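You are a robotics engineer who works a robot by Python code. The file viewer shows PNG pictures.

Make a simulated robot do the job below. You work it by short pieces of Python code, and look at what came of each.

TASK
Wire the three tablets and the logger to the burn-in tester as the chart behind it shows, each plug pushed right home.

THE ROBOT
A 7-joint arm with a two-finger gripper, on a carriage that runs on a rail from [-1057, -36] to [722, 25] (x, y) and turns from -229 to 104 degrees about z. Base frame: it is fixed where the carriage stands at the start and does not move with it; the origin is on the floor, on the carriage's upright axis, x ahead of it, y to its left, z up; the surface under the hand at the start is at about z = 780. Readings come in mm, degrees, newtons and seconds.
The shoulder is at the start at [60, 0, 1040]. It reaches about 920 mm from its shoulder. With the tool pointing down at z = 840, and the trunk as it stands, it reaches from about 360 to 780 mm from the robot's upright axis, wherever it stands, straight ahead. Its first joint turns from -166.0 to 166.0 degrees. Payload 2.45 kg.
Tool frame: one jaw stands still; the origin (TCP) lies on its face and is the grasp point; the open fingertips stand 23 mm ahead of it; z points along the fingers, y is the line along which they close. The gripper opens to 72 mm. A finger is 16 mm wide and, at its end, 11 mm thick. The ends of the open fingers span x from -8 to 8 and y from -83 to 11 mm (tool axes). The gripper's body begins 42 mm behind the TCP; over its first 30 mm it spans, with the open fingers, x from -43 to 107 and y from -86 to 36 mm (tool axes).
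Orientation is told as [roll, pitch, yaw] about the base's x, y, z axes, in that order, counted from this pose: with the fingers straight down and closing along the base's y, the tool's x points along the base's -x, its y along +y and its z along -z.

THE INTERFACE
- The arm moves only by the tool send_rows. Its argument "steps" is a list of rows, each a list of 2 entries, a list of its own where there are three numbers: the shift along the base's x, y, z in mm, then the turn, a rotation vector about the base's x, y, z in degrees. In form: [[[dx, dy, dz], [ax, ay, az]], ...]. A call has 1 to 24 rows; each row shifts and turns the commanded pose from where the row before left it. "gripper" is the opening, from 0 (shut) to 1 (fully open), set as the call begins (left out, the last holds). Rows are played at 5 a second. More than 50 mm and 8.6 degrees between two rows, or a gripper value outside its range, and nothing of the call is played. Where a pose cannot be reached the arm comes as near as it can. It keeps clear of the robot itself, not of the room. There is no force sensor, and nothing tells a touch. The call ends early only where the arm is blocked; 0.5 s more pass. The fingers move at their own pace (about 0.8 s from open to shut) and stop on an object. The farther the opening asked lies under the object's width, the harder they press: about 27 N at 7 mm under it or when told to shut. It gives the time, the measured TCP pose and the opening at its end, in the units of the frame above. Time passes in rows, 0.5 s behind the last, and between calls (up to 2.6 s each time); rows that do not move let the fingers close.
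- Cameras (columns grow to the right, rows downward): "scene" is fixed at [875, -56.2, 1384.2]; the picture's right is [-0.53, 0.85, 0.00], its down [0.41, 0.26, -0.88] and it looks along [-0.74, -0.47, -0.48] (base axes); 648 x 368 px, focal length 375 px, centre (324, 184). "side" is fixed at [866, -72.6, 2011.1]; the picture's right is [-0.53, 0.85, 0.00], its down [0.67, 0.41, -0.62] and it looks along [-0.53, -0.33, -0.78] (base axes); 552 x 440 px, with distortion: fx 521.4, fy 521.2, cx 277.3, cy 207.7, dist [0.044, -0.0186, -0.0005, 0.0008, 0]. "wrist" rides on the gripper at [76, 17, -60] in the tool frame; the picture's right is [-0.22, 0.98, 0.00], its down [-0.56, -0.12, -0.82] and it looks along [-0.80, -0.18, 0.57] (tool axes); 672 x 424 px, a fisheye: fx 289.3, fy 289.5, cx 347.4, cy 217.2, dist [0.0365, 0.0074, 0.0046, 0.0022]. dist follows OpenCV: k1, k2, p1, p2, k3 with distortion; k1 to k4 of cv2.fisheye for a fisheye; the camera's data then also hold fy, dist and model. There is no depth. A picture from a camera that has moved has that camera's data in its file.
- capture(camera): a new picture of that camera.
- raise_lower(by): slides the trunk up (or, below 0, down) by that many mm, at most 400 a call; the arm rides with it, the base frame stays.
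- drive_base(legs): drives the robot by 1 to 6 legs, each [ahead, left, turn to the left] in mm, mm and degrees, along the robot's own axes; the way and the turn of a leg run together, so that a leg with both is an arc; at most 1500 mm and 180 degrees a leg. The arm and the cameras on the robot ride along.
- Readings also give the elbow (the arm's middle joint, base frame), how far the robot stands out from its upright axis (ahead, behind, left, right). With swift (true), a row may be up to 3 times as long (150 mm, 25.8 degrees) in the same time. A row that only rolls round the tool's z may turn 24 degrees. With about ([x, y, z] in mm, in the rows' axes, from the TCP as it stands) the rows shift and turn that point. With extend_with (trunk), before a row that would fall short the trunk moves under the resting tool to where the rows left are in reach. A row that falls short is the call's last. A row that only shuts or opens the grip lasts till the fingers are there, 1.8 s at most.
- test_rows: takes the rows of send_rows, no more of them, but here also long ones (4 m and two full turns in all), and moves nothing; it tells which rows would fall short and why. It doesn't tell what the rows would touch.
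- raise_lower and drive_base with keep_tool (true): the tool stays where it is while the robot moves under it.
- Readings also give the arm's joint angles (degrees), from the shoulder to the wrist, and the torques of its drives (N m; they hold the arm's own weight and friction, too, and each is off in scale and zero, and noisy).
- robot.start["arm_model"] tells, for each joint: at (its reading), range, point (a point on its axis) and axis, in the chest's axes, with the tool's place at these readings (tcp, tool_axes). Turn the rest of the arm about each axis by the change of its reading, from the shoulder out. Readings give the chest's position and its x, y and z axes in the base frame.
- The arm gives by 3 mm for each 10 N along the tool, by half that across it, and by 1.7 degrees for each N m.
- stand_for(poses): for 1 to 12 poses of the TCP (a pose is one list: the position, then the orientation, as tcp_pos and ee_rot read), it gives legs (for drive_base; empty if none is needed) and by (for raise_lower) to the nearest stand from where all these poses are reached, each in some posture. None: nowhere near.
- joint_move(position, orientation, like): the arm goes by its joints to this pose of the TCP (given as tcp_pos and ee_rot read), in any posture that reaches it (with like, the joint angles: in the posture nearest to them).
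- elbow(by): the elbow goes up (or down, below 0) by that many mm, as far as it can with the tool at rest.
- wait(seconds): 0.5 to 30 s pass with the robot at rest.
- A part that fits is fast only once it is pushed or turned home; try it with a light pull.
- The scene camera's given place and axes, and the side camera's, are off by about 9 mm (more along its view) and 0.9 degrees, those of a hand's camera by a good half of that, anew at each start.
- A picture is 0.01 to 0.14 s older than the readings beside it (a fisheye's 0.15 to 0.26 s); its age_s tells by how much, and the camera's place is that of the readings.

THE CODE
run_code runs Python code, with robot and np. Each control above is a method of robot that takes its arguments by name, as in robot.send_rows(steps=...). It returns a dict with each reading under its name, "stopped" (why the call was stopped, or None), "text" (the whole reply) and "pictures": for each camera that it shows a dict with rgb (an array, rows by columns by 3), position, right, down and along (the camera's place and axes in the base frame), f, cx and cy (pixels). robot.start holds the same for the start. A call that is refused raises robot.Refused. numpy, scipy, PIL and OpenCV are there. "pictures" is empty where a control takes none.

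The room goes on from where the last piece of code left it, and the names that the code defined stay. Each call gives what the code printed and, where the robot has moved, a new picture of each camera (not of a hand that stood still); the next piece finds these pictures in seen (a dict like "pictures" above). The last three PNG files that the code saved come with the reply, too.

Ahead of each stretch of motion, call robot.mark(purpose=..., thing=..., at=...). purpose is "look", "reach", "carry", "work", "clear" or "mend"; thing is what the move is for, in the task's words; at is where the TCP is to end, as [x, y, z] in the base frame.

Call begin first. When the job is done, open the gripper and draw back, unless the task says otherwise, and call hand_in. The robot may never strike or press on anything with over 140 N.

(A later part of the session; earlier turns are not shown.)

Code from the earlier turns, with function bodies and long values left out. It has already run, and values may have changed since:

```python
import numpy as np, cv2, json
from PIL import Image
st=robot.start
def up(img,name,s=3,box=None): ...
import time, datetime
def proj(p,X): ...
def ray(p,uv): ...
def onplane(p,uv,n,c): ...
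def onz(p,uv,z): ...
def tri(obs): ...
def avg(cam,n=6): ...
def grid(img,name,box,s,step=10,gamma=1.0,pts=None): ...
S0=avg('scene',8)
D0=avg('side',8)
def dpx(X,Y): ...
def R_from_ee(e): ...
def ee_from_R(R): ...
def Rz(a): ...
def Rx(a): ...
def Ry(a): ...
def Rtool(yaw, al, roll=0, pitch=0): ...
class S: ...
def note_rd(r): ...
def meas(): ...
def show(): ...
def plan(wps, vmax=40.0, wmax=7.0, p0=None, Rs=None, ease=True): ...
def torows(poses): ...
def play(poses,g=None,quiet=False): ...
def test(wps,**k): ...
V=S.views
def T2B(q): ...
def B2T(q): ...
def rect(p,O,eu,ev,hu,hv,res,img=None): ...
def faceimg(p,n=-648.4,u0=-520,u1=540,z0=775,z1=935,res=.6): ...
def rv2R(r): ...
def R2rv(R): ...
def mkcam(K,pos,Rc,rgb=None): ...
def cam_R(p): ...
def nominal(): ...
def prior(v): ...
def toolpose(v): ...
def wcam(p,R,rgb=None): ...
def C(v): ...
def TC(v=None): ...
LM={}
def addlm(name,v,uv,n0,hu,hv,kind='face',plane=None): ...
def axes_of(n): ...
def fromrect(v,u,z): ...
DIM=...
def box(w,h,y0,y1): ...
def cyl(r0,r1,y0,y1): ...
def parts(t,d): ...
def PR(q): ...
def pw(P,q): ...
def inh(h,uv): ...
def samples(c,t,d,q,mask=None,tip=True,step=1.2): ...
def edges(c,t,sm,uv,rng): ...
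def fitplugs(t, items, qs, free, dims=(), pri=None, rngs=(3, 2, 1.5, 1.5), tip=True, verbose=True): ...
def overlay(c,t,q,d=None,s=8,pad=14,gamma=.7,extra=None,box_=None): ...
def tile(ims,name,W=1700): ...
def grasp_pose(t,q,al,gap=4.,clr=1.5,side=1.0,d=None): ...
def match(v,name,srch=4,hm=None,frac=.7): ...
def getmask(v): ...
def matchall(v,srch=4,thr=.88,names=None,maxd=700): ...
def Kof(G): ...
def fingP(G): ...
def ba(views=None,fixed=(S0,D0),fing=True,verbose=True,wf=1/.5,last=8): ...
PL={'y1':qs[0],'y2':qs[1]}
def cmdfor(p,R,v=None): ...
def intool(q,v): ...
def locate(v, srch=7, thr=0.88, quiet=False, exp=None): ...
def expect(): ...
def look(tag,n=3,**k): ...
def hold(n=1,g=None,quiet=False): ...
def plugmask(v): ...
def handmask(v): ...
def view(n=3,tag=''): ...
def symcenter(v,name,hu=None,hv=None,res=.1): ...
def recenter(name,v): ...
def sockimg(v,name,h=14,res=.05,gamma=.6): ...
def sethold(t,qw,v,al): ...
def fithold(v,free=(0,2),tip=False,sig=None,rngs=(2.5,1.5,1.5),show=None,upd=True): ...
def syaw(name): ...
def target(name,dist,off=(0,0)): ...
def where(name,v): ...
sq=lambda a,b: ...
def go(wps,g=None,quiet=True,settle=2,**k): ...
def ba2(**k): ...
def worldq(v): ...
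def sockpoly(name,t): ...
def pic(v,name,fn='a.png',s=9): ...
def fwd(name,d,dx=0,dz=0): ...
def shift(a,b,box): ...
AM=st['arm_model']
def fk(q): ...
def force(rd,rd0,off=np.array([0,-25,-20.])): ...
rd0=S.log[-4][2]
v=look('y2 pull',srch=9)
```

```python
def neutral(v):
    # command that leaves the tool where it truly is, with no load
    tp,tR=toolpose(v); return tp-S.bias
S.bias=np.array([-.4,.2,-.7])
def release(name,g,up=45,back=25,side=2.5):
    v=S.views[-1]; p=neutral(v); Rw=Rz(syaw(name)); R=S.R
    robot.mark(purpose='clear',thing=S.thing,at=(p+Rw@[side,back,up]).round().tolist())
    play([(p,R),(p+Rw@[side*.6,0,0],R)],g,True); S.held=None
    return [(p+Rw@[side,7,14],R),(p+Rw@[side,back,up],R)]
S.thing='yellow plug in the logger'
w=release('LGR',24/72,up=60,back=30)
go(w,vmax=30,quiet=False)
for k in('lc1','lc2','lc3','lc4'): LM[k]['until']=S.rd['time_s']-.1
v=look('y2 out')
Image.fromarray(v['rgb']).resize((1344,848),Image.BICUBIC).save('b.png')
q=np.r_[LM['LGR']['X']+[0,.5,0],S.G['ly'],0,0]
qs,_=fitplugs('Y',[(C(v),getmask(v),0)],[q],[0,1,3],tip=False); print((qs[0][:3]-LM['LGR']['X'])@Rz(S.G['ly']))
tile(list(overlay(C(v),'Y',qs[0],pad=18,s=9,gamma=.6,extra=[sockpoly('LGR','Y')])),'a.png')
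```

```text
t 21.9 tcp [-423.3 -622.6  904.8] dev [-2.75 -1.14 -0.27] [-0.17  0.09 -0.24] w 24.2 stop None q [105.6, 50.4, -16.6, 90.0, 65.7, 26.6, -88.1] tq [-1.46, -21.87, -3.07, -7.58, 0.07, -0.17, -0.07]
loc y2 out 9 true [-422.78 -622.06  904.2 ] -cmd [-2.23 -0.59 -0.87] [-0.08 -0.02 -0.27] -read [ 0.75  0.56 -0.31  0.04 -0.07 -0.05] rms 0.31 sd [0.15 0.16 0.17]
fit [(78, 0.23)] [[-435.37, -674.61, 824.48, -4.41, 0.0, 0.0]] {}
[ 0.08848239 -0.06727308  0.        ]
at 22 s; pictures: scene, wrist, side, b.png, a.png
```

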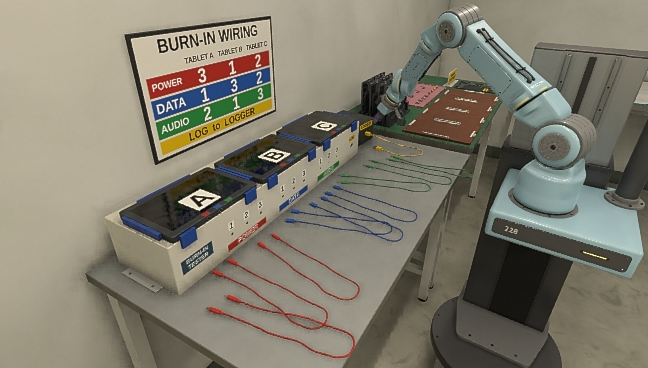

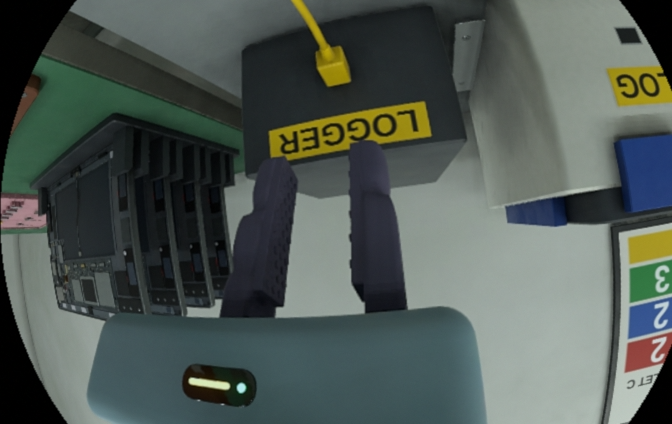

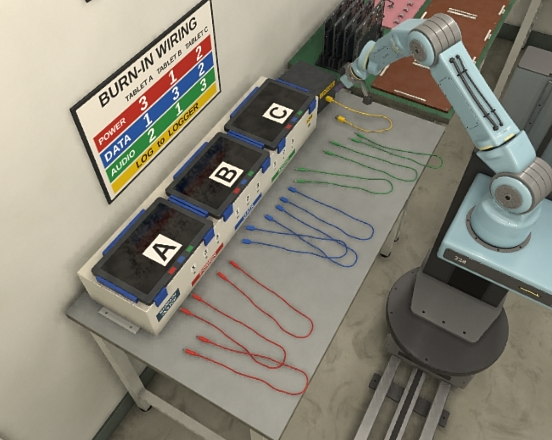

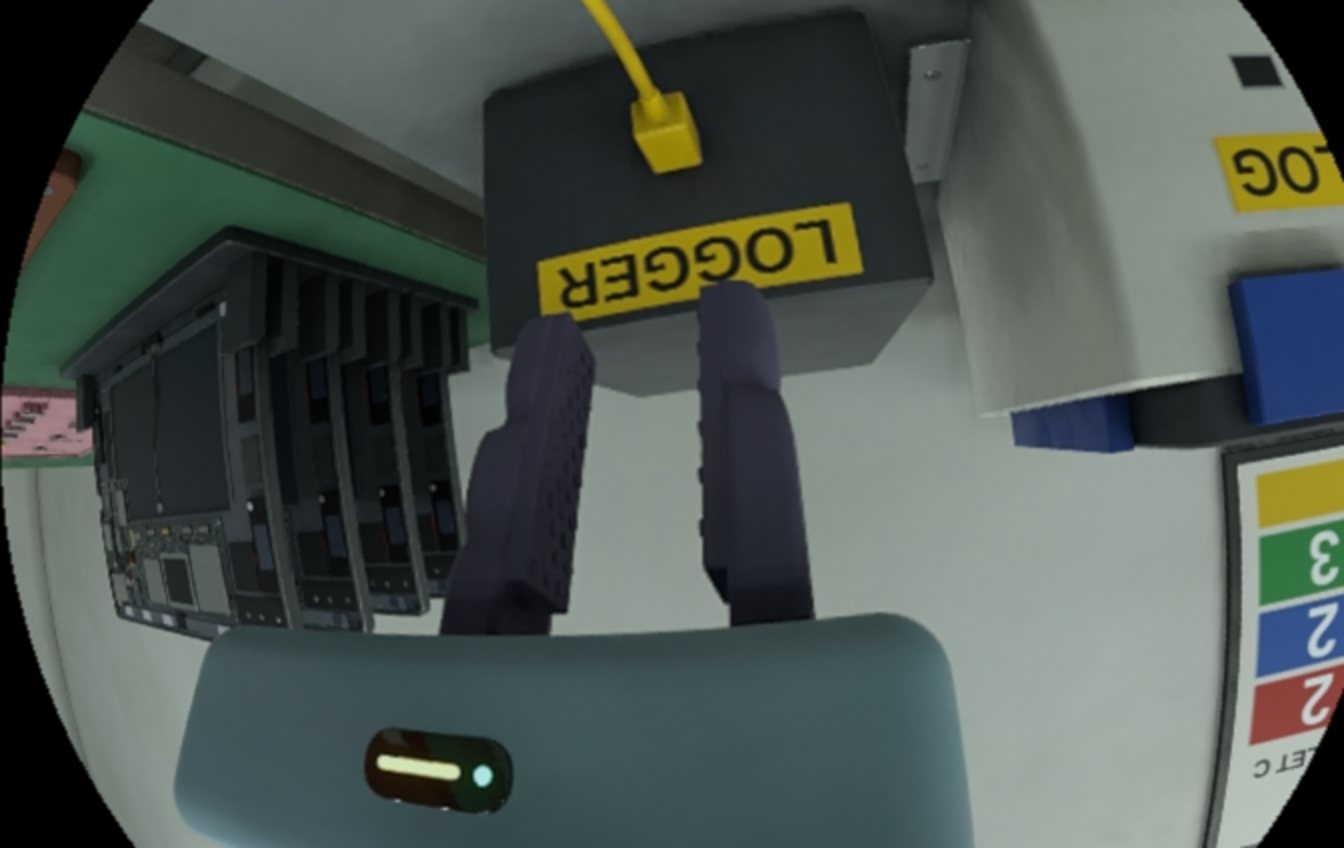

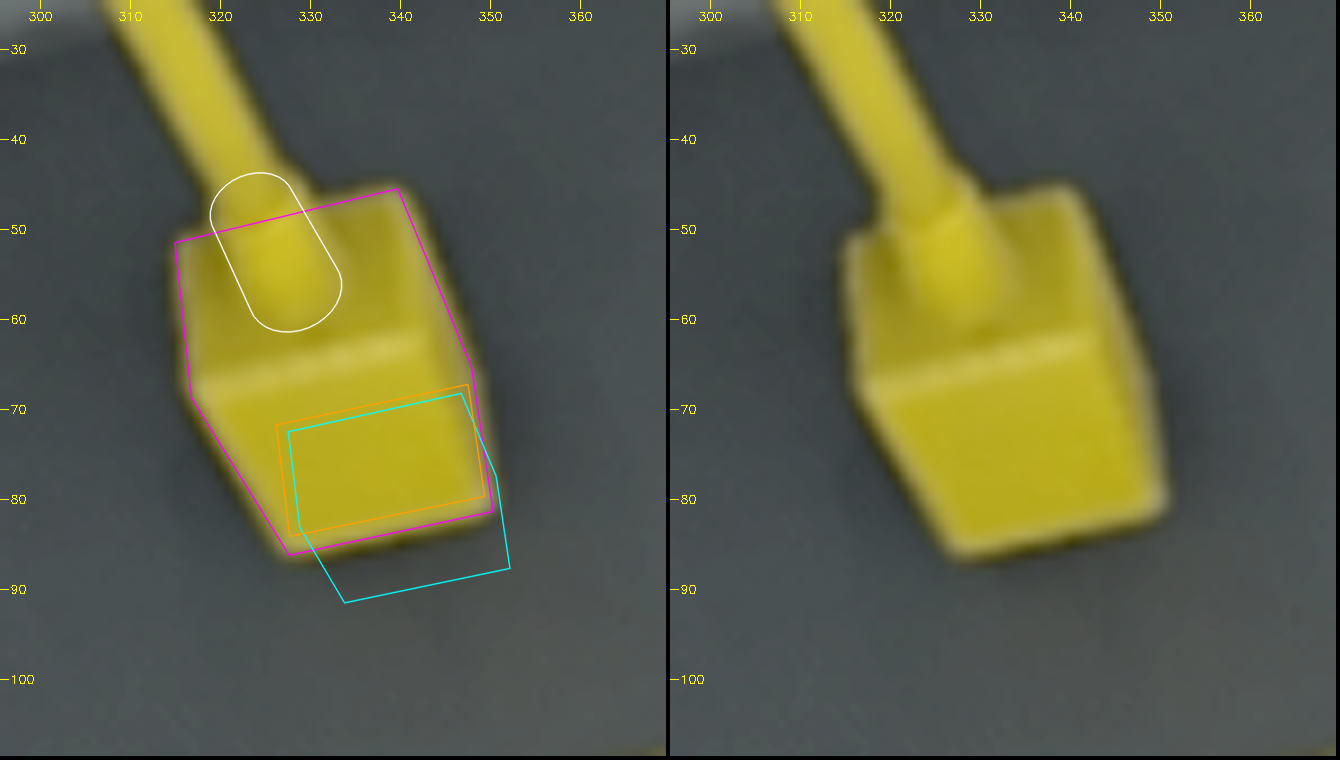

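```python
def dq(sh,rear,t):
    d=np.array(rear)-sh; return np.array([sh[0],sh[1],S.ztab+DIM[t].get('h',DIM[t]['w'])/2,np.degrees(np.arctan2(-d[0],d[1])),0,0])
def topimg(v,cx,cy,hx,hy,res=.25,z=784,gamma=.8):
    im,_=rect(C(v),[cx,cy,z],np.array([-1,0,0.]),np.array([0,1,0.]),hx,hy,res); im=np.ascontiguousarray((255*(im/255.)**gamma).astype(np.uint8))
    for x in range(int((cx-hx)//20+1)*20,int(cx+hx),20):
        X=int((cx+hx-x)/res); cv2.line(im,(X,0),(X,6),(255,255,0)); cv2.putText(im,str(x),(X-16,18),0,.4,(255,255,0))
    for y in range(int((cy-hy)//20+1)*20,int(cy+hy),20):
        Y=int((y-cy+hy)/res); cv2.line(im,(0,Y),(6,Y),(255,255,0)); cv2.putText(im,str(y),(8,Y+4),0,.4,(255,255,0))
    return im
robot.mark(purpose='reach',thing='green audio plug for AUDIO 3',at=[-225,-515,885])
r=robot.raise_lower(by=-200,keep_tool=True); note_rd(r); show(); print(r['text'])
S.p,S.R=meas()
test([([-225,-515,885],Rtool(4,15))])
```

```text
t 25.4 tcp [-422.5 -621.1  905.4] dev [-1.95  0.36  0.33] [-0.08 -0.   -0.29] w 24.2 stop None q [95.4, 38.4, -35.2, 79.5, 36.4, 52.5, -66.5] tq [-1.17, -19.49, -4.43, -7.39, 0.41, -0.54, -0.16]
time_s: 25.4
tcp_pos: [-422.5, -621.1, 905.4]
ee_rot: [0.0, -33.1, -95.8]
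grip_width: 24.2
joint angles: [95.4, 38.4, -35.2, 79.5, 36.4, 52.5, -66.5]
joint torques: [-1.17, -19.49, -4.43, -7.39, 0.41, -0.54, -0.16]
elbow: [-209.3, -280.4, 1138.7]
trunk travel left (down, up): [-323.0, 267.0]
robot x, y, heading: [-224.1, -8.4, -0.1]
stands out: [1158.0, 1049.0, 219.0, 633.0]
chest position: [-220.8, -8.3, 841.6]
chest axes: [[1.0, -0.0001, 0.0], [0.0001, 1.0, -0.0001], [0.0, 0.0001, 1.0]]
8 every row is in reach
at 25 s; pictures: scene, wrist, side
```

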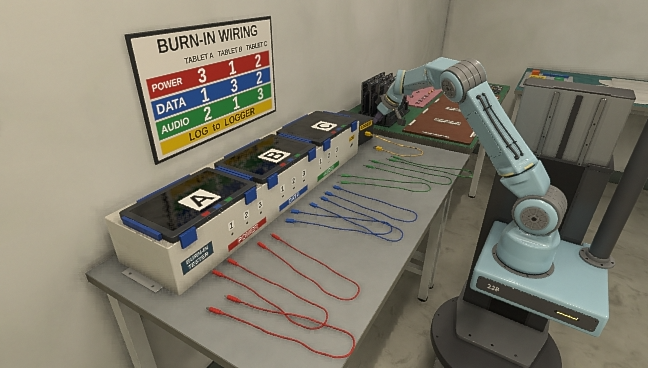

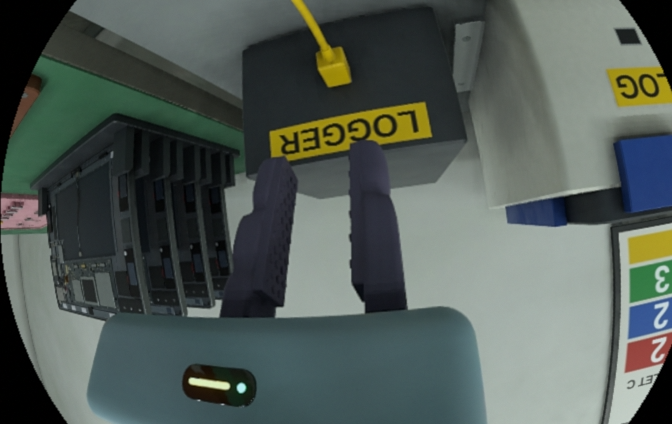

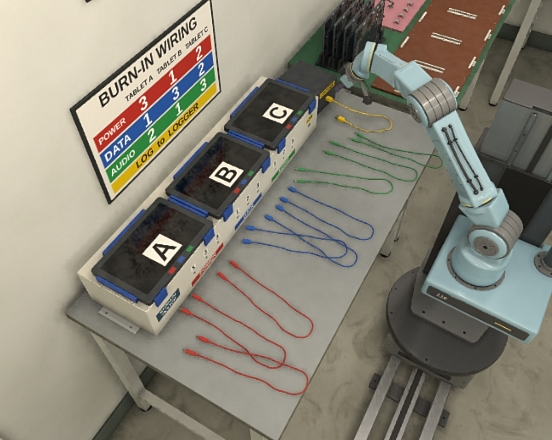

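```python
def expect():
    v=[u for u in S.views if 'tp' in u][-1]
    p,R=meas(); return p,R
go([([-228,-515,880],Rtool(4,15))],g=20/72,quiet=False)
v=look('g3 look',n=5,srch=6); print(list(v['obs']))
Image.fromarray(v['rgb']).resize((1680,1060),Image.BICUBIC).save('b.png')
Image.fromarray(topimg(v,-210,-570,180,70,.22)).save('a.png')
Image.fromarray(faceimg(C(v),n=S.G['fn'],u0=-370,u1=100,res=.28)).save('c.png')
```

```text
t 27.5 tcp [-230.1 -514.5  879.4] dev [-2.1  0.5 -0.6] [0.1  0.01 0.3 ] w 20.0 stop None q [68.0, 25.0, -41.3, 104.4, 16.1, 53.2, -52.2] tq [-0.22, -13.9, -3.73, -7.88, 0.04, -0.2, -0.05]
loc g3 look 22 true [-229.57 -515.22  879.92] -cmd [-1.57 -0.22 -0.08] [ 0.   -0.07  0.2 ] -read [ 0.62 -0.4  -0.03 -0.11 -0.05 -0.15] rms 0.14 sd [0.1  0.07 0.1 ]
['LOG', 'A3', 'A2', 'dA3', 'bA-', 'tA', 'Cr', 'lR', 'lGG', 'A1', 'dA1', 'dA2', 'bA+', 'bD-', 'D3', 'c1', 'c3b', 'cL', 'lLO', 'lRe', 'lL', 'lE']
at 27 s; pictures: scene, wrist, side, b.png, a.png, c.png
```

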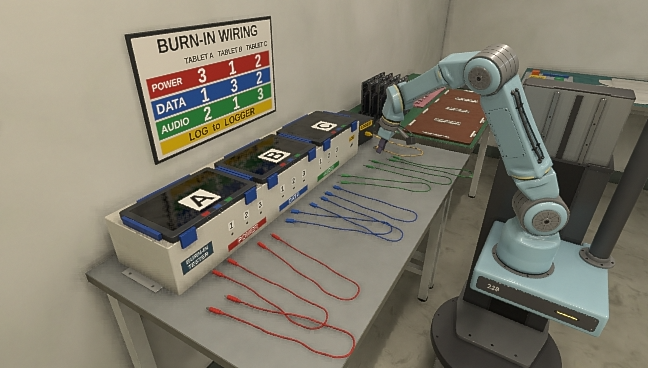

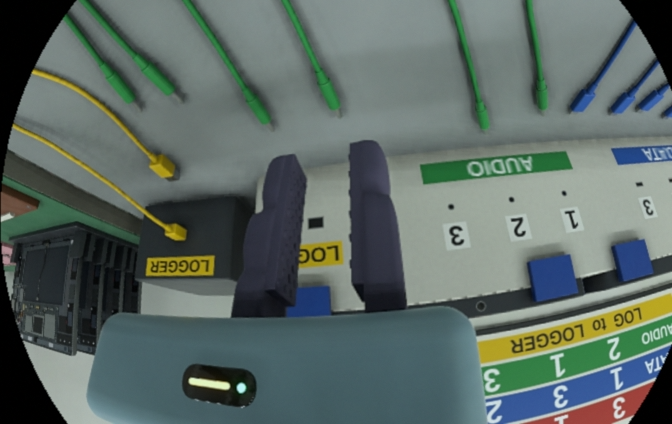

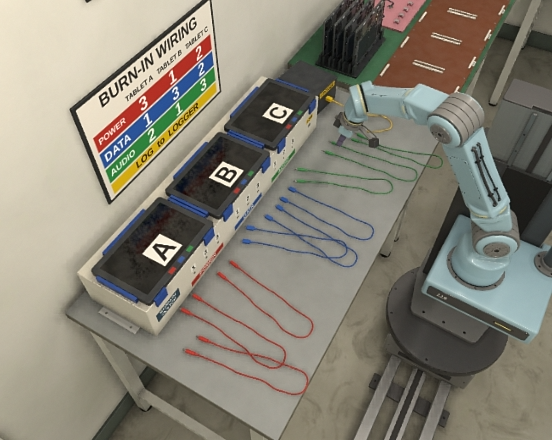

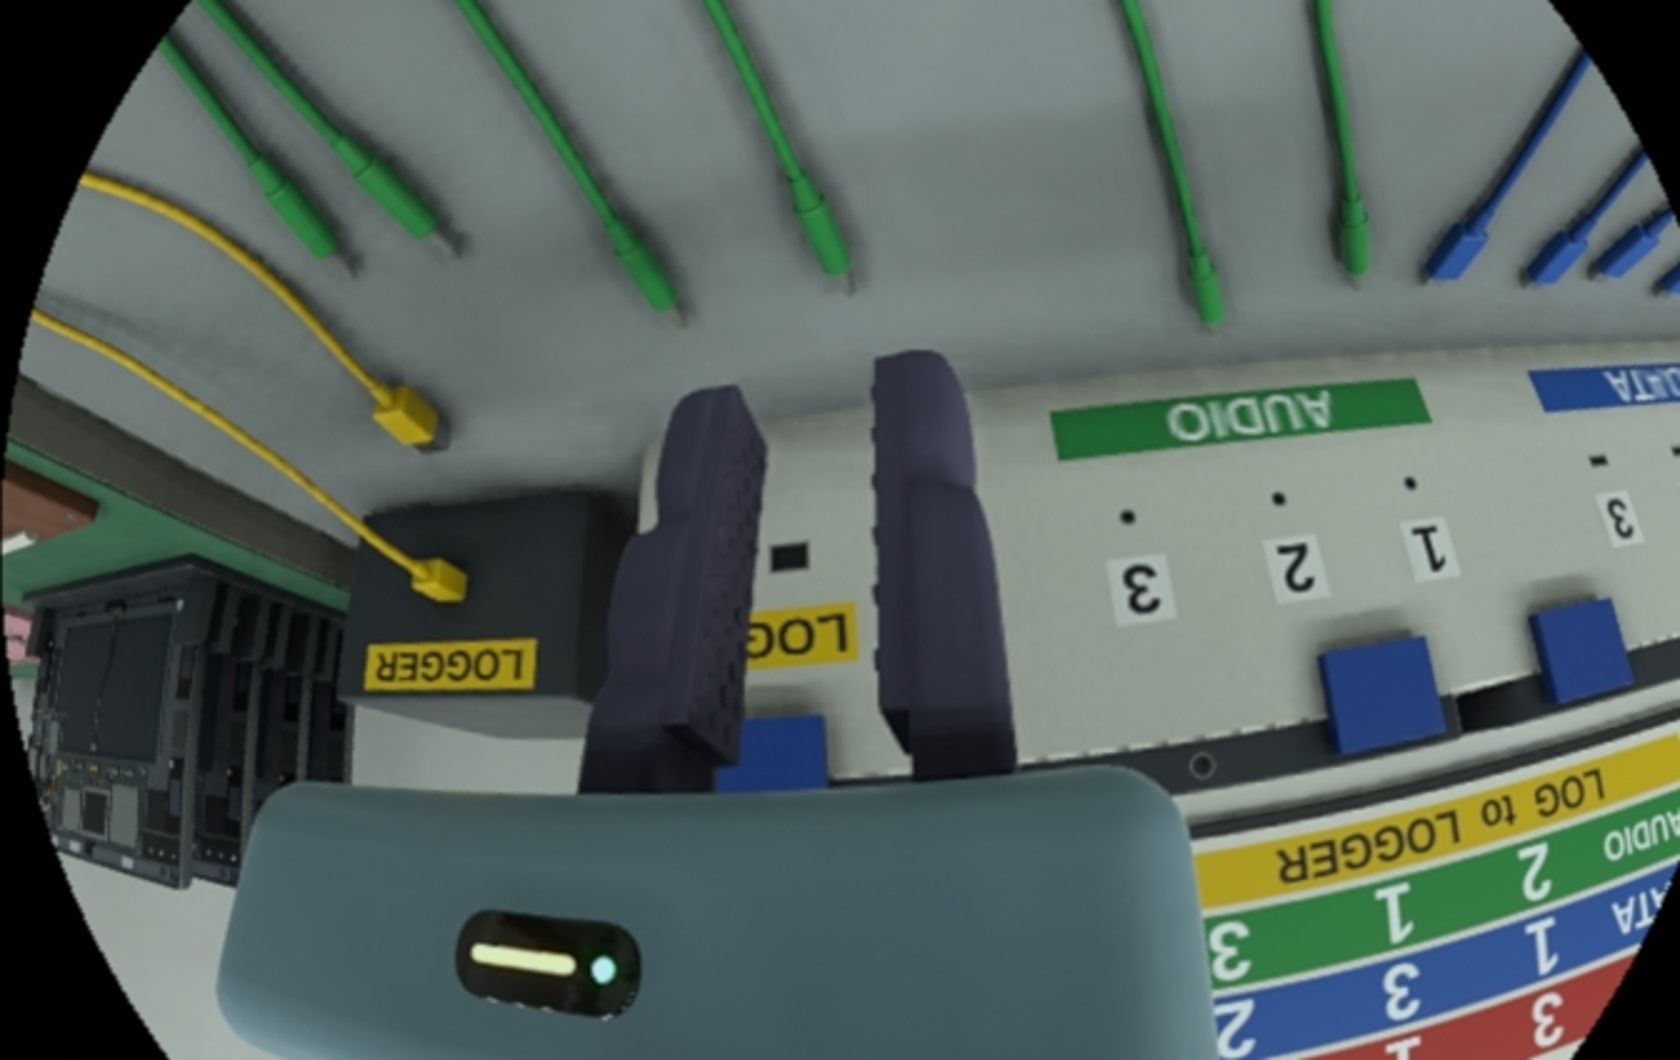

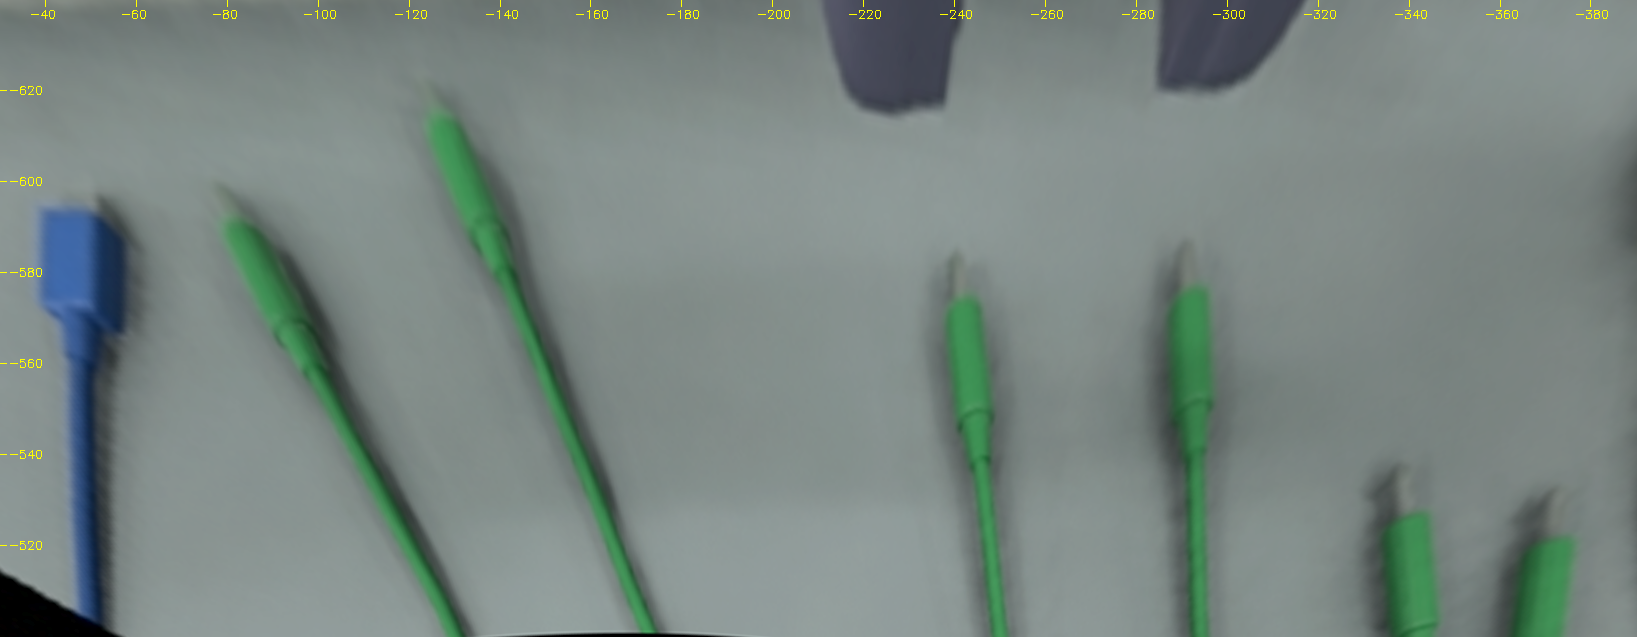

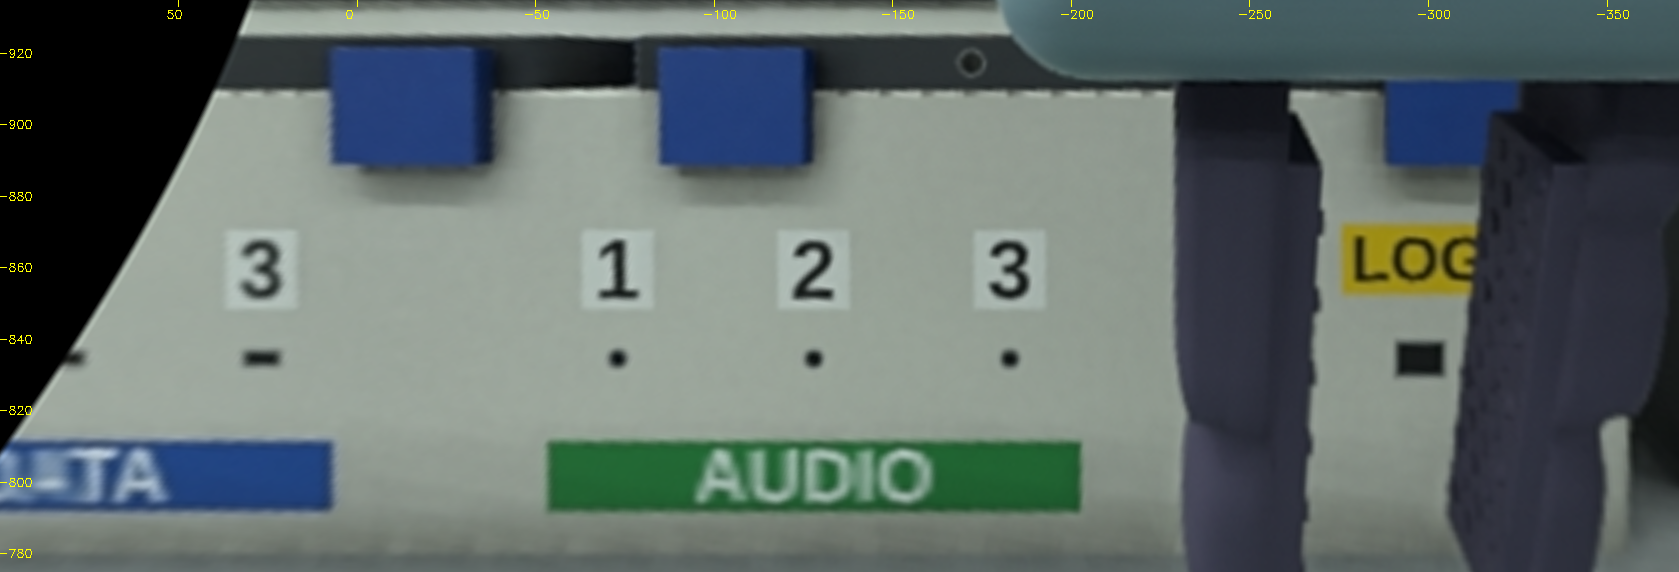

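```python
vg=V[-1]
for k in('lc1','lc2','lc3','lc4'):
    LM.pop(k)
    for u in S.views+[S0,D0]: u.get('obs',{}).pop(k,None)
S.views[:]=[u for u in S.views if not u['tag'].startswith(('y2 in','y2 home','y2 pull'))]
def reref(name,v,hu=None,hv=None):
    L=LM[name]; L['ref']=v; L['uv']=v['obs'].get(name,proj(C(v),L['X'])[0]).copy()
    if hu: L['hu']=hu
    if hv: L['hv']=hv
    v['obs'][name]=L['uv']
def Fp(u,z,dn=0): return Rz(S.G['fy'])@np.array([u,S.G['fn']+dn,z])
def addface(name,v,u,z,hu,hv,dn=0,kind='face'):
    X=Fp(u,z,dn); addlm(name,v,proj(C(v),X)[0],X,hu,hv,kind,Rz(S.G['fy'])@[0,1,0])
for k in('A3','A2','A1','D3','Cr'): reref(k,vg); print(k,recenter(k,vg))
for k in('dA3','dA2','dA1','bA+','bA-','bD-','c1','c3b','cL'): reref(k,vg)
reref('tA',vg,16,12); addface('tA2',vg,-108,802,14,12); addface('dD3',vg,26,860,11,13); addface('lL2',vg,-285,862,10,12)
addface('clip2',vg,-86,889,6,6,5,'free'); addface('clip3',vg,5,889,6,6,5,'free')
cn=Rz(S.G['fy'])@[0,1,0]
for k,uv in(('c4',(535,343)),('c5',(590,322)),('c6',(614,349)),('c7',(616,379)),('c8',(492,381)),('c9',(496,407))): addlm(k,vg,uv,S.G['cn'],26,24,'chart',cn)
def rematch(srch=3,names=None):
    for u in S.views+[S0,D0]:
        if 'obs' in u: matchall(u,srch,names=names)
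t=time.time(); rematch(); ba2(last=20); print(time.time()-t)
PL['g3']=dq((-242,-574),(-244.5,-550),'G'); PL['g4']=dq((-292,-576),(-292.5,-551),'G')
PL['g1']=dq((-81.5,-591),(-94,-568),'G'); PL['g2']=dq((-126.5,-614),(-136.5,-591),'G')
ks=['g3','g4','g1','g2']
items=[(C(u),getmask(u),i) for i in range(4) for u in (vg,V[2],V[3]) if not(u is V[3] and i>1)]
qs,d=fitplugs('G',items,[PL[k] for k in ks],[0,1,2,3,4],dims=list(DIM['G']),pri=lambda Q,D:[(q[2]-Q[0][2])/.2 for q in Q]+[q[4]/2 for q in Q],rngs=(3,2,1.5,1.5))
tile([overlay(c,'G',qs[i],d,s=7,pad=8)[0] for c,m,i in items],'a.png')
```

```text
A3 [ 0.   -0.01]
A2 [-0.   -0.01]
A1 [ 0.61 -0.58]
D3 [ 0.88 -0.33]
Cr [-0.07  0.12]
0 start 33 d [-0.44  0.27  0.63 -0.03  0.07 -0.01] rms 0.05 max 0.18
1 after drive 24 d [ 0.02 -0.74 -0.2  -0.02 -0.03  0.05] rms 0.12 max 0.57
2 y way1 33 d [ 0.16  0.73 -0.15 -0.    0.02 -0.14] rms 0.05 max 0.13
3 y way2 26 d [ 0.07  0.83  2.34 -0.16  0.06  0.78] rms 0.04 max 0.12
4 y2 pre 12 d [ 1.55  0.6  -0.79  0.33 -0.02  0.04] rms 0.03 max 0.07
5 y2 at 8 d [ 0.67  1.39  0.12  0.   -0.03 -0.07] rms 0.03 max 0.08
6 y2 shut 8 d [ 0.69 -0.24  0.01  0.02 -0.01 -0.15] rms 0.05 max 0.15
7 y2 10 5 d [-2.62  4.11 -2.13 -0.12 -0.07  0.77] rms 0.03 max 0.07
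8 y2 10 again 4 d [-0.83  0.11 -0.12 -0.01 -0.06 -0.02] rms 0.05 max 0.1
9 y2 2 2 d [ 0.05 -0.01 -0.04 -0.   -0.04  0.  ] rms 0.02 max 0.03
10 y2 out 9 d [ 0.39  0.56 -0.19  0.02 -0.04 -0.05] rms 0.04 max 0.08
11 g3 look 33 d [ 0.17 -0.51 -0.08 -0.1  -0.06 -0.08] rms 0.04 max 0.15
cost 79.2 X [ 75.79  14.93 -59.55] [-0.31 -0.03 -0.03] sd [0.35 0.26 0.47 0.09 0.11 0.13]
{'fy': (1.89, 0.13), 'fn': (-643.33, 1.15), 'tabn': (-644.32, 1.15), 'ly': (-5.0, 0.28), 'ln': (-709.5, 1.94), 'cn': (-893.65, 1.3), 'zs': (834.95, 0.51), 'zt': (917.85, 0.45), 'ztop': (926.05, 0.5), 'zb': (-31.5, 0.33), 'hx': (7.36, 0.1), 'py': (0.84, 0.12), 'zf': (22.77, 0.2), 'df': (0.0, 0.0), 'dcx': (0.0, 0.0), 'dcy': (0.0, 0.0), 'dk': (0.0, 0.0)}
7.892619371414185
fit [(87, 0.08), (57, 0.13), (96, 0.09), (85, 0.1), (61, 0.14), (103, 0.11), (61, 0.13), (35, 0.16), (55, 0.08), (36, 0.11)] [[-242.14, -570.17, 784.24, 6.53, 0.27, 0.0], [-291.59, -572.38, 784.29, 2.41, 0.39, 0.0], [-84.82, -586.52, 784.21, 26.97, -0.37, 0.0], [-128.99, -609.07, 784.25, 22.5, -1.03, 0.0]] {'w': 7.77, 'L': 23.0, 'tw': 1.56, 'Lt': 13.92, 'rb': 2.96, 'rb2': 2.08, 'Lb': 8.84}
at 27 s; pictures: a.png
```

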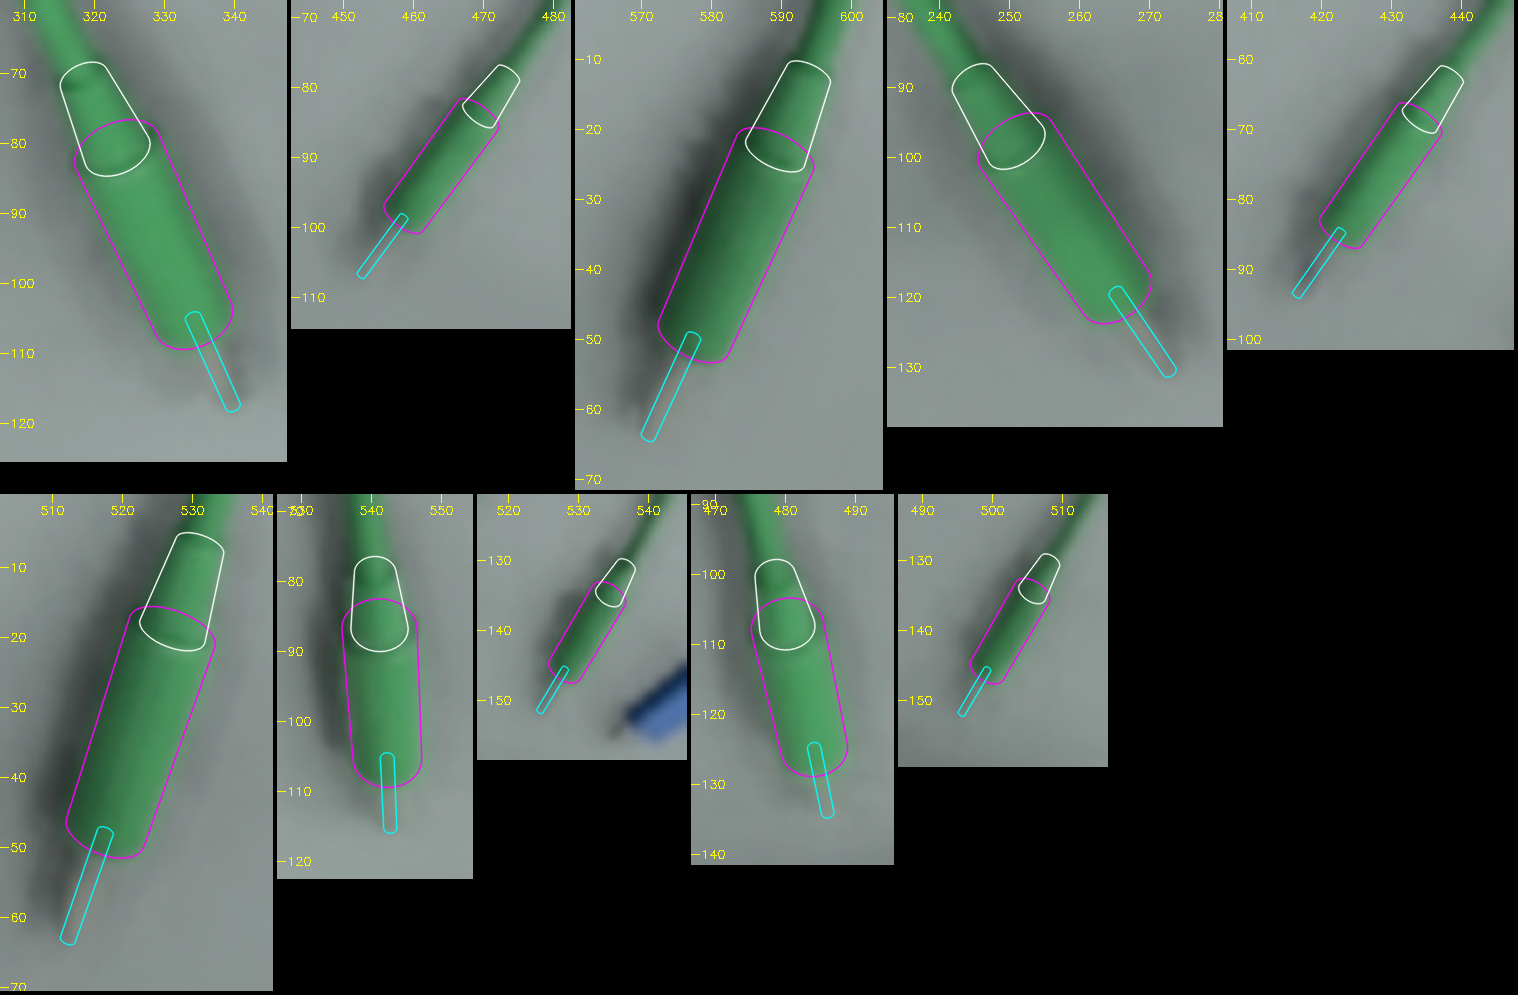

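```python
d['tw']=3.5; d['Lt']=14.; DIM['G'].update(d); S.ztab=780.3
for k,q in zip(ks,qs): q[4]=0; PL[k]=q
PV={k:[vg] for k in ks}
GP=dict(G=dict(gap=3.5,clr=.5,side=1.0,op=9),B=dict(gap=3.0,clr=.5,side=1.0,op=9),R=dict(gap=3.5,clr=.6,side=1.0,op=9),Y=dict(gap=4,clr=1.8,side=1.0,op=10))
def gpose(k,al):
    t=k[0].upper(); g=GP[t]; return grasp_pose(t,PL[k],al,g['gap'],g['clr'],g['side'])
def refit(k,v,rngs=(3,2,1.5),pic=True,free=(0,1,3),nv=2):
    t=k[0].upper(); PV.setdefault(k,[]).append(v); q0=PL[k].copy()
    items=[(C(u),getmask(u),0) for u in PV[k][-nv:]]
    qs,_=fitplugs(t,items,[q0],free,tip=False,rngs=rngs); PL[k]=qs[0]; print('  moved',(qs[0]-q0).round(2))
    if pic: tile([overlay(c,t,qs[0],s=7,pad=12)[0] for c,m,i in items],'a.png')
def pre(k,al,via=(),up=22,back=6,vmax=40,op=None):
    t=k[0].upper(); gp,gR=gpose(k,al); S.al=al
    robot.mark(purpose='reach',thing=S.thing,at=gp.round().tolist())
    go(list(via)+[cmdfor(gp+Rz(PL[k][3])@[0,back,up],gR)],g=(DIM[t]['w']+(op or GP[t]['op']))/72,vmax=vmax)
    v=look(k+' pre'); refit(k,v); return v
def grab(k,al=None,close=True):
    t=k[0].upper(); al=S.al if al is None else al; gp,gR=gpose(k,al)
    go([cmdfor(gp,gR)],vmax=14,settle=1)
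    hold(2,0.0,True); show(); v=look(k+' shut')
    print('  tcp-goal',((v['tp']-gp)@Rz(PL[k][3])).round(2))
    q=PL[k].copy(); tp,tR=toolpose(v); q[:3]+=tR[:,1]*(-S.rd['grip_width']/2-.15-tR[:,1]@(q[:3]-tp))
    sethold(t,q,v,al); S.q0=S.held['q'].copy(); S.vshut=v
    fithold(v,free=(0,2,4),sig=[1,.3,1,1,3,1],show='a.png',upd=False)
S.thing='green audio plug for AUDIO 3'
v=pre('g3',33)
```

```text
loc g3 pre 27 true [-240.57 -542.13  824.56] -cmd [-2.04 -1.4  -2.06] [0.4  0.12 0.12] -read [-0.39 -0.72  0.49 -0.04 -0.06 -0.03] rms 0.19 sd [0.07 0.05 0.06]
fit [(69, 0.1), (74, 0.19)] [[-242.11, -570.38, 784.24, 6.46, 0.0, 0.0]] {}
  moved [ 0.03 -0.21  0.   -0.07  0.    0.  ]
at 29 s; pictures: scene, wrist, side, a.png
```

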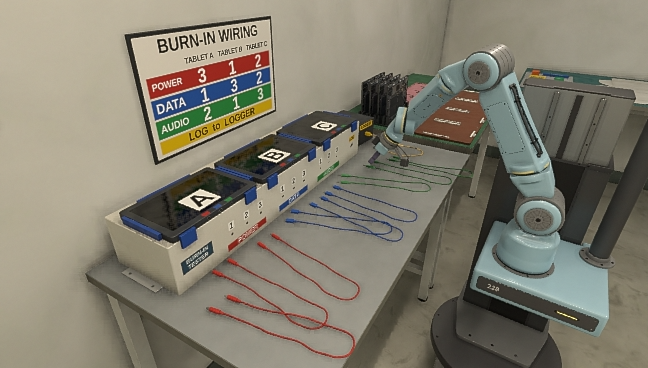

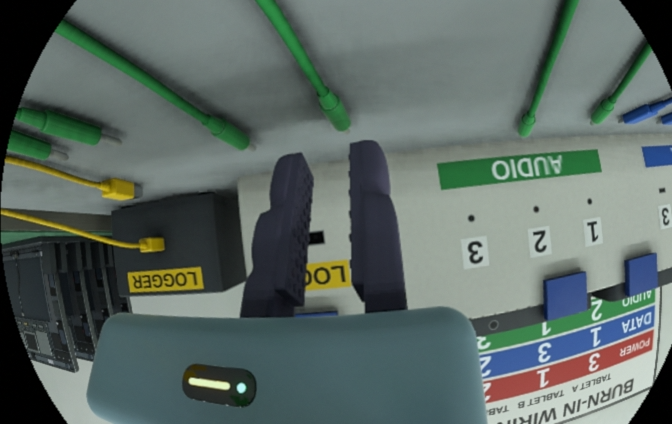

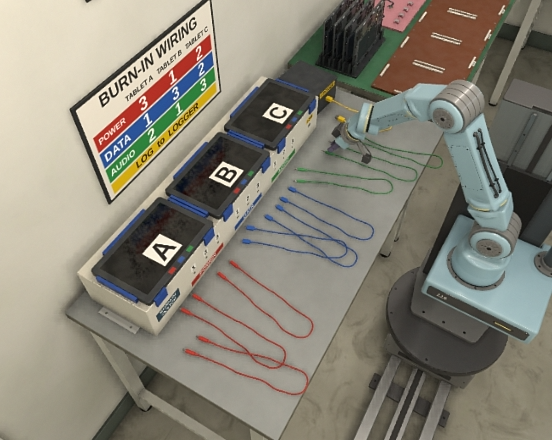

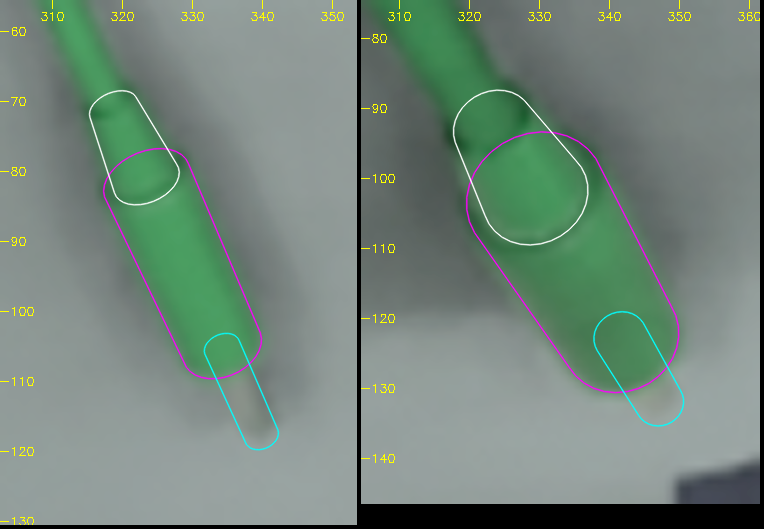

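```python
def grab(k,al=None,tol=(.9,1.5,.7)):
    t=k[0].upper(); al=S.al if al is None else al; gp,gR=gpose(k,al)
    go([cmdfor(gp,gR)],vmax=14,settle=1)
    v=look(k+' at',n=2,quiet=True); e=(v['tp']-gp)@Rz(PL[k][3]); print('  at: tcp-goal',e.round(2))
    if (abs(e)>tol).any(): play([cmdfor(gp,gR)],None,True)
    hold(2,0.0,True); show(); v=look(k+' shut')
    print('  tcp-goal',((v['tp']-gp)@Rz(PL[k][3])).round(2))
    q=PL[k].copy(); tp,tR=toolpose(v); q[:3]+=tR[:,1]*(-S.rd['grip_width']/2-.15-tR[:,1]@(q[:3]-tp))
    sethold(t,q,v,al); S.q0=S.held['q'].copy(); S.vshut=v
    fithold(v,free=(0,2,4),sig=[1,.3,1,1,3,1],show='a.png',upd=False)
grab('g3')
```

```text
at: tcp-goal [1.75 0.49 2.11]
t 31.6 tcp [-239.  -547.8  803.8] dev [ 0.46 -1.28 -0.65] [0.18 0.2  0.06] w 8.3 stop None q [89.4, 27.4, -15.4, 114.8, 65.4, 20.0, -87.4] tq [-1.29, -15.78, -2.25, -6.87, 0.17, -0.12, -0.16]
loc g3 shut 22 true [-240.11 -547.55  803.65] -cmd [-0.66 -1.04 -0.8 ] [0.07 0.24 0.  ] -read [-0.63 -0.09  0.06 -0.06 -0.   -0.03] rms 0.25 sd [0.09 0.06 0.07]
  tcp-goal [-0.33 -0.28 -0.85]
held [ -4.3  -22.36 -19.55   0.     0.3    0.  ] [ 0.09  0.3  -0.31]
fit [(38, 0.12)] [[-3.99, -22.36, -19.27, 0.0, 0.8, 0.0]] {}
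at 32 s; pictures: scene, wrist, side, a.png
```

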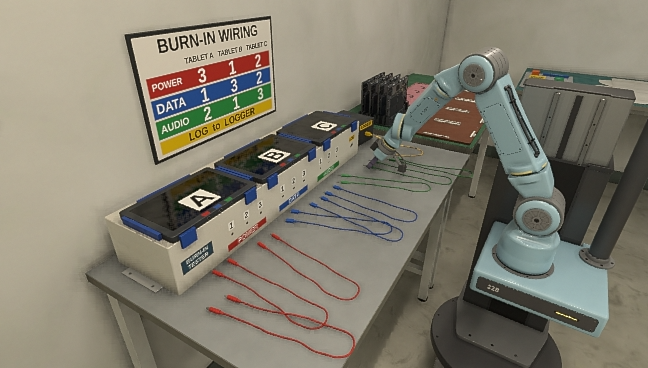

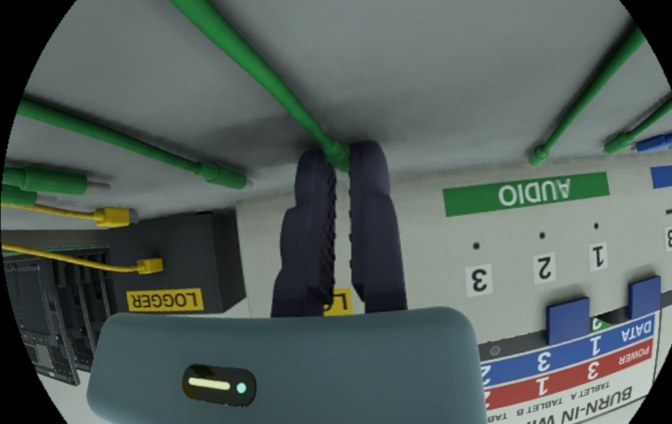

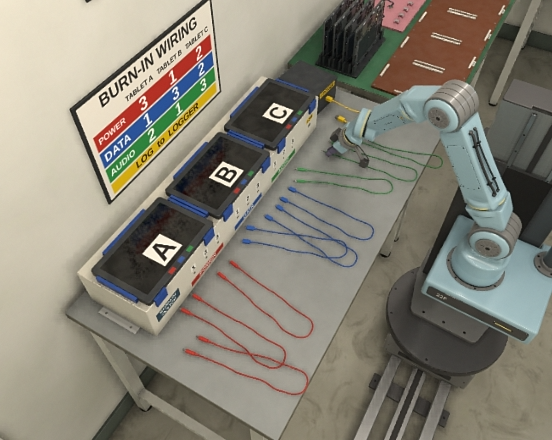

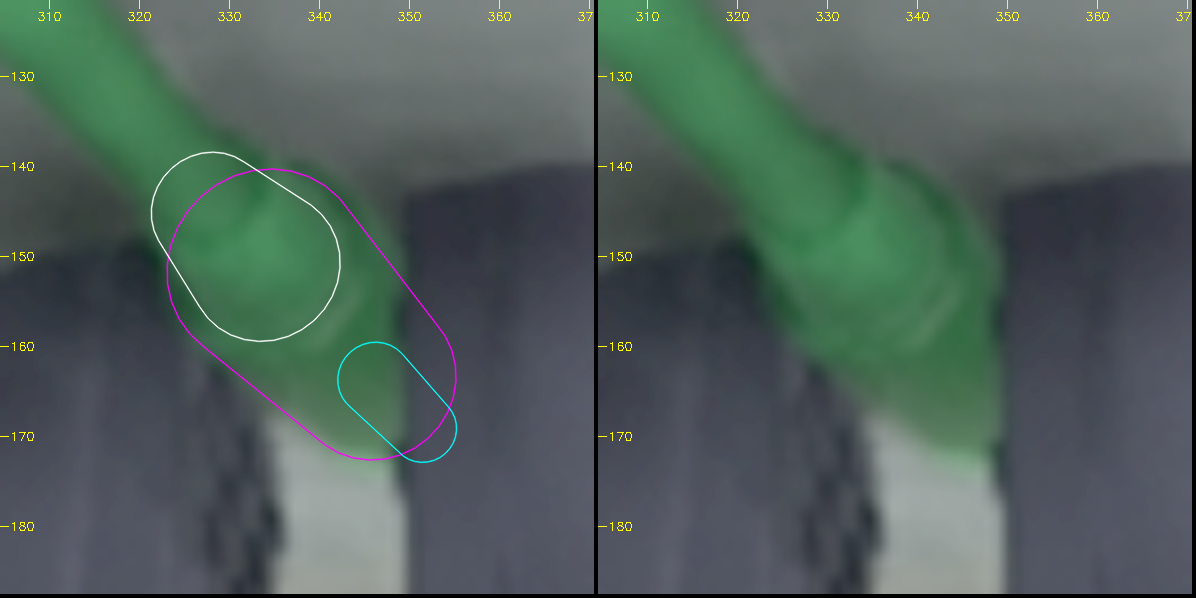

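```python
def carry(name,via=None,dist=6.,lift=30,vmax=35,off=(0,0)):
    t=S.held['t']; p,R=cmdfor(*target(name,DIM[t]['Lt']+dist,off)); Rw=Rz(syaw(name))
    robot.mark(purpose='carry',thing=S.thing,at=p.round().tolist())
    if via is None: via=[(S.p+[0,0,lift],S.R),(p+Rw@[0,12,0],R)]
    go(list(via)+[(p,R)],vmax=vmax,settle=3); show()
    v=look(name+' %g'%dist); return v
v=carry('A3'); where('A3',v)
h=S.held; c=wcam(np.zeros(3),h['RL'],v['rgb']); q0=h['q'].copy()
qs,d=fitplugs('G',[(c,plugmask(v),0)],[q0],[0,2,4],dims=['w'],tip=False,rngs=(2.5,1.5,1.5))
tile(list(overlay(c,'G',qs[0],d,pad=12,s=12,gamma=.6)),'a.png')
r=robot.wait(seconds=.6); note_rd(r); show(); v=look('A3 6b'); where('A3',v)
```

```text
t 33.5 tcp [-158.5 -604.9  856.2] dev [-1.16  0.56  1.  ] [0.29 0.08 0.43] w 8.3 stop None q [65.6, 31.4, -34.5, 101.4, 42.0, 29.4, -51.2] tq [-1.25, -16.63, -4.4, -8.08, 0.0, -0.5, 0.0]
loc A3 6 21 true [-158.86 -605.53  855.28] -cmd [-1.51 -0.08  0.08] [0.27 0.04 0.46] -read [-0.31 -0.5  -0.37 -0.08 -0.07 -0.02] rms 0.29 sd [0.05 0.04 0.04]
   tip [-0.47  7.02  0.76] shoulder [-0.58 21.02  0.8 ] yaw,pitch,roll [ 0.46  0.18 -0.2 ]
fit [(37, 0.11)] [[-3.72, -22.36, -19.23, 0.0, 0.54, 0.0]] {'w': 8.24}
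t 34.1 tcp [-158.5 -604.9  856.1] dev [-1.16  0.56  0.9 ] [0.29 0.08 0.43] w 8.3 stop None q [65.6, 31.4, -34.5, 101.4, 42.0, 29.4, -51.2] tq [-1.32, -16.85, -3.86, -7.55, 0.12, -0.6, -0.12]
loc A3 6b 21 true [-158.8  -605.65  855.37] -cmd [-1.45 -0.19  0.18] [0.27 0.06 0.47] -read [-0.2  -0.62 -0.18 -0.08 -0.06 -0.02] rms 0.29 sd [0.05 0.04 0.04]
   tip [-0.41  6.9   0.85] shoulder [-0.53 20.9   0.9 ] yaw,pitch,roll [ 0.46  0.18 -0.18]
at 34 s; pictures: scene, wrist, side, a.png
```

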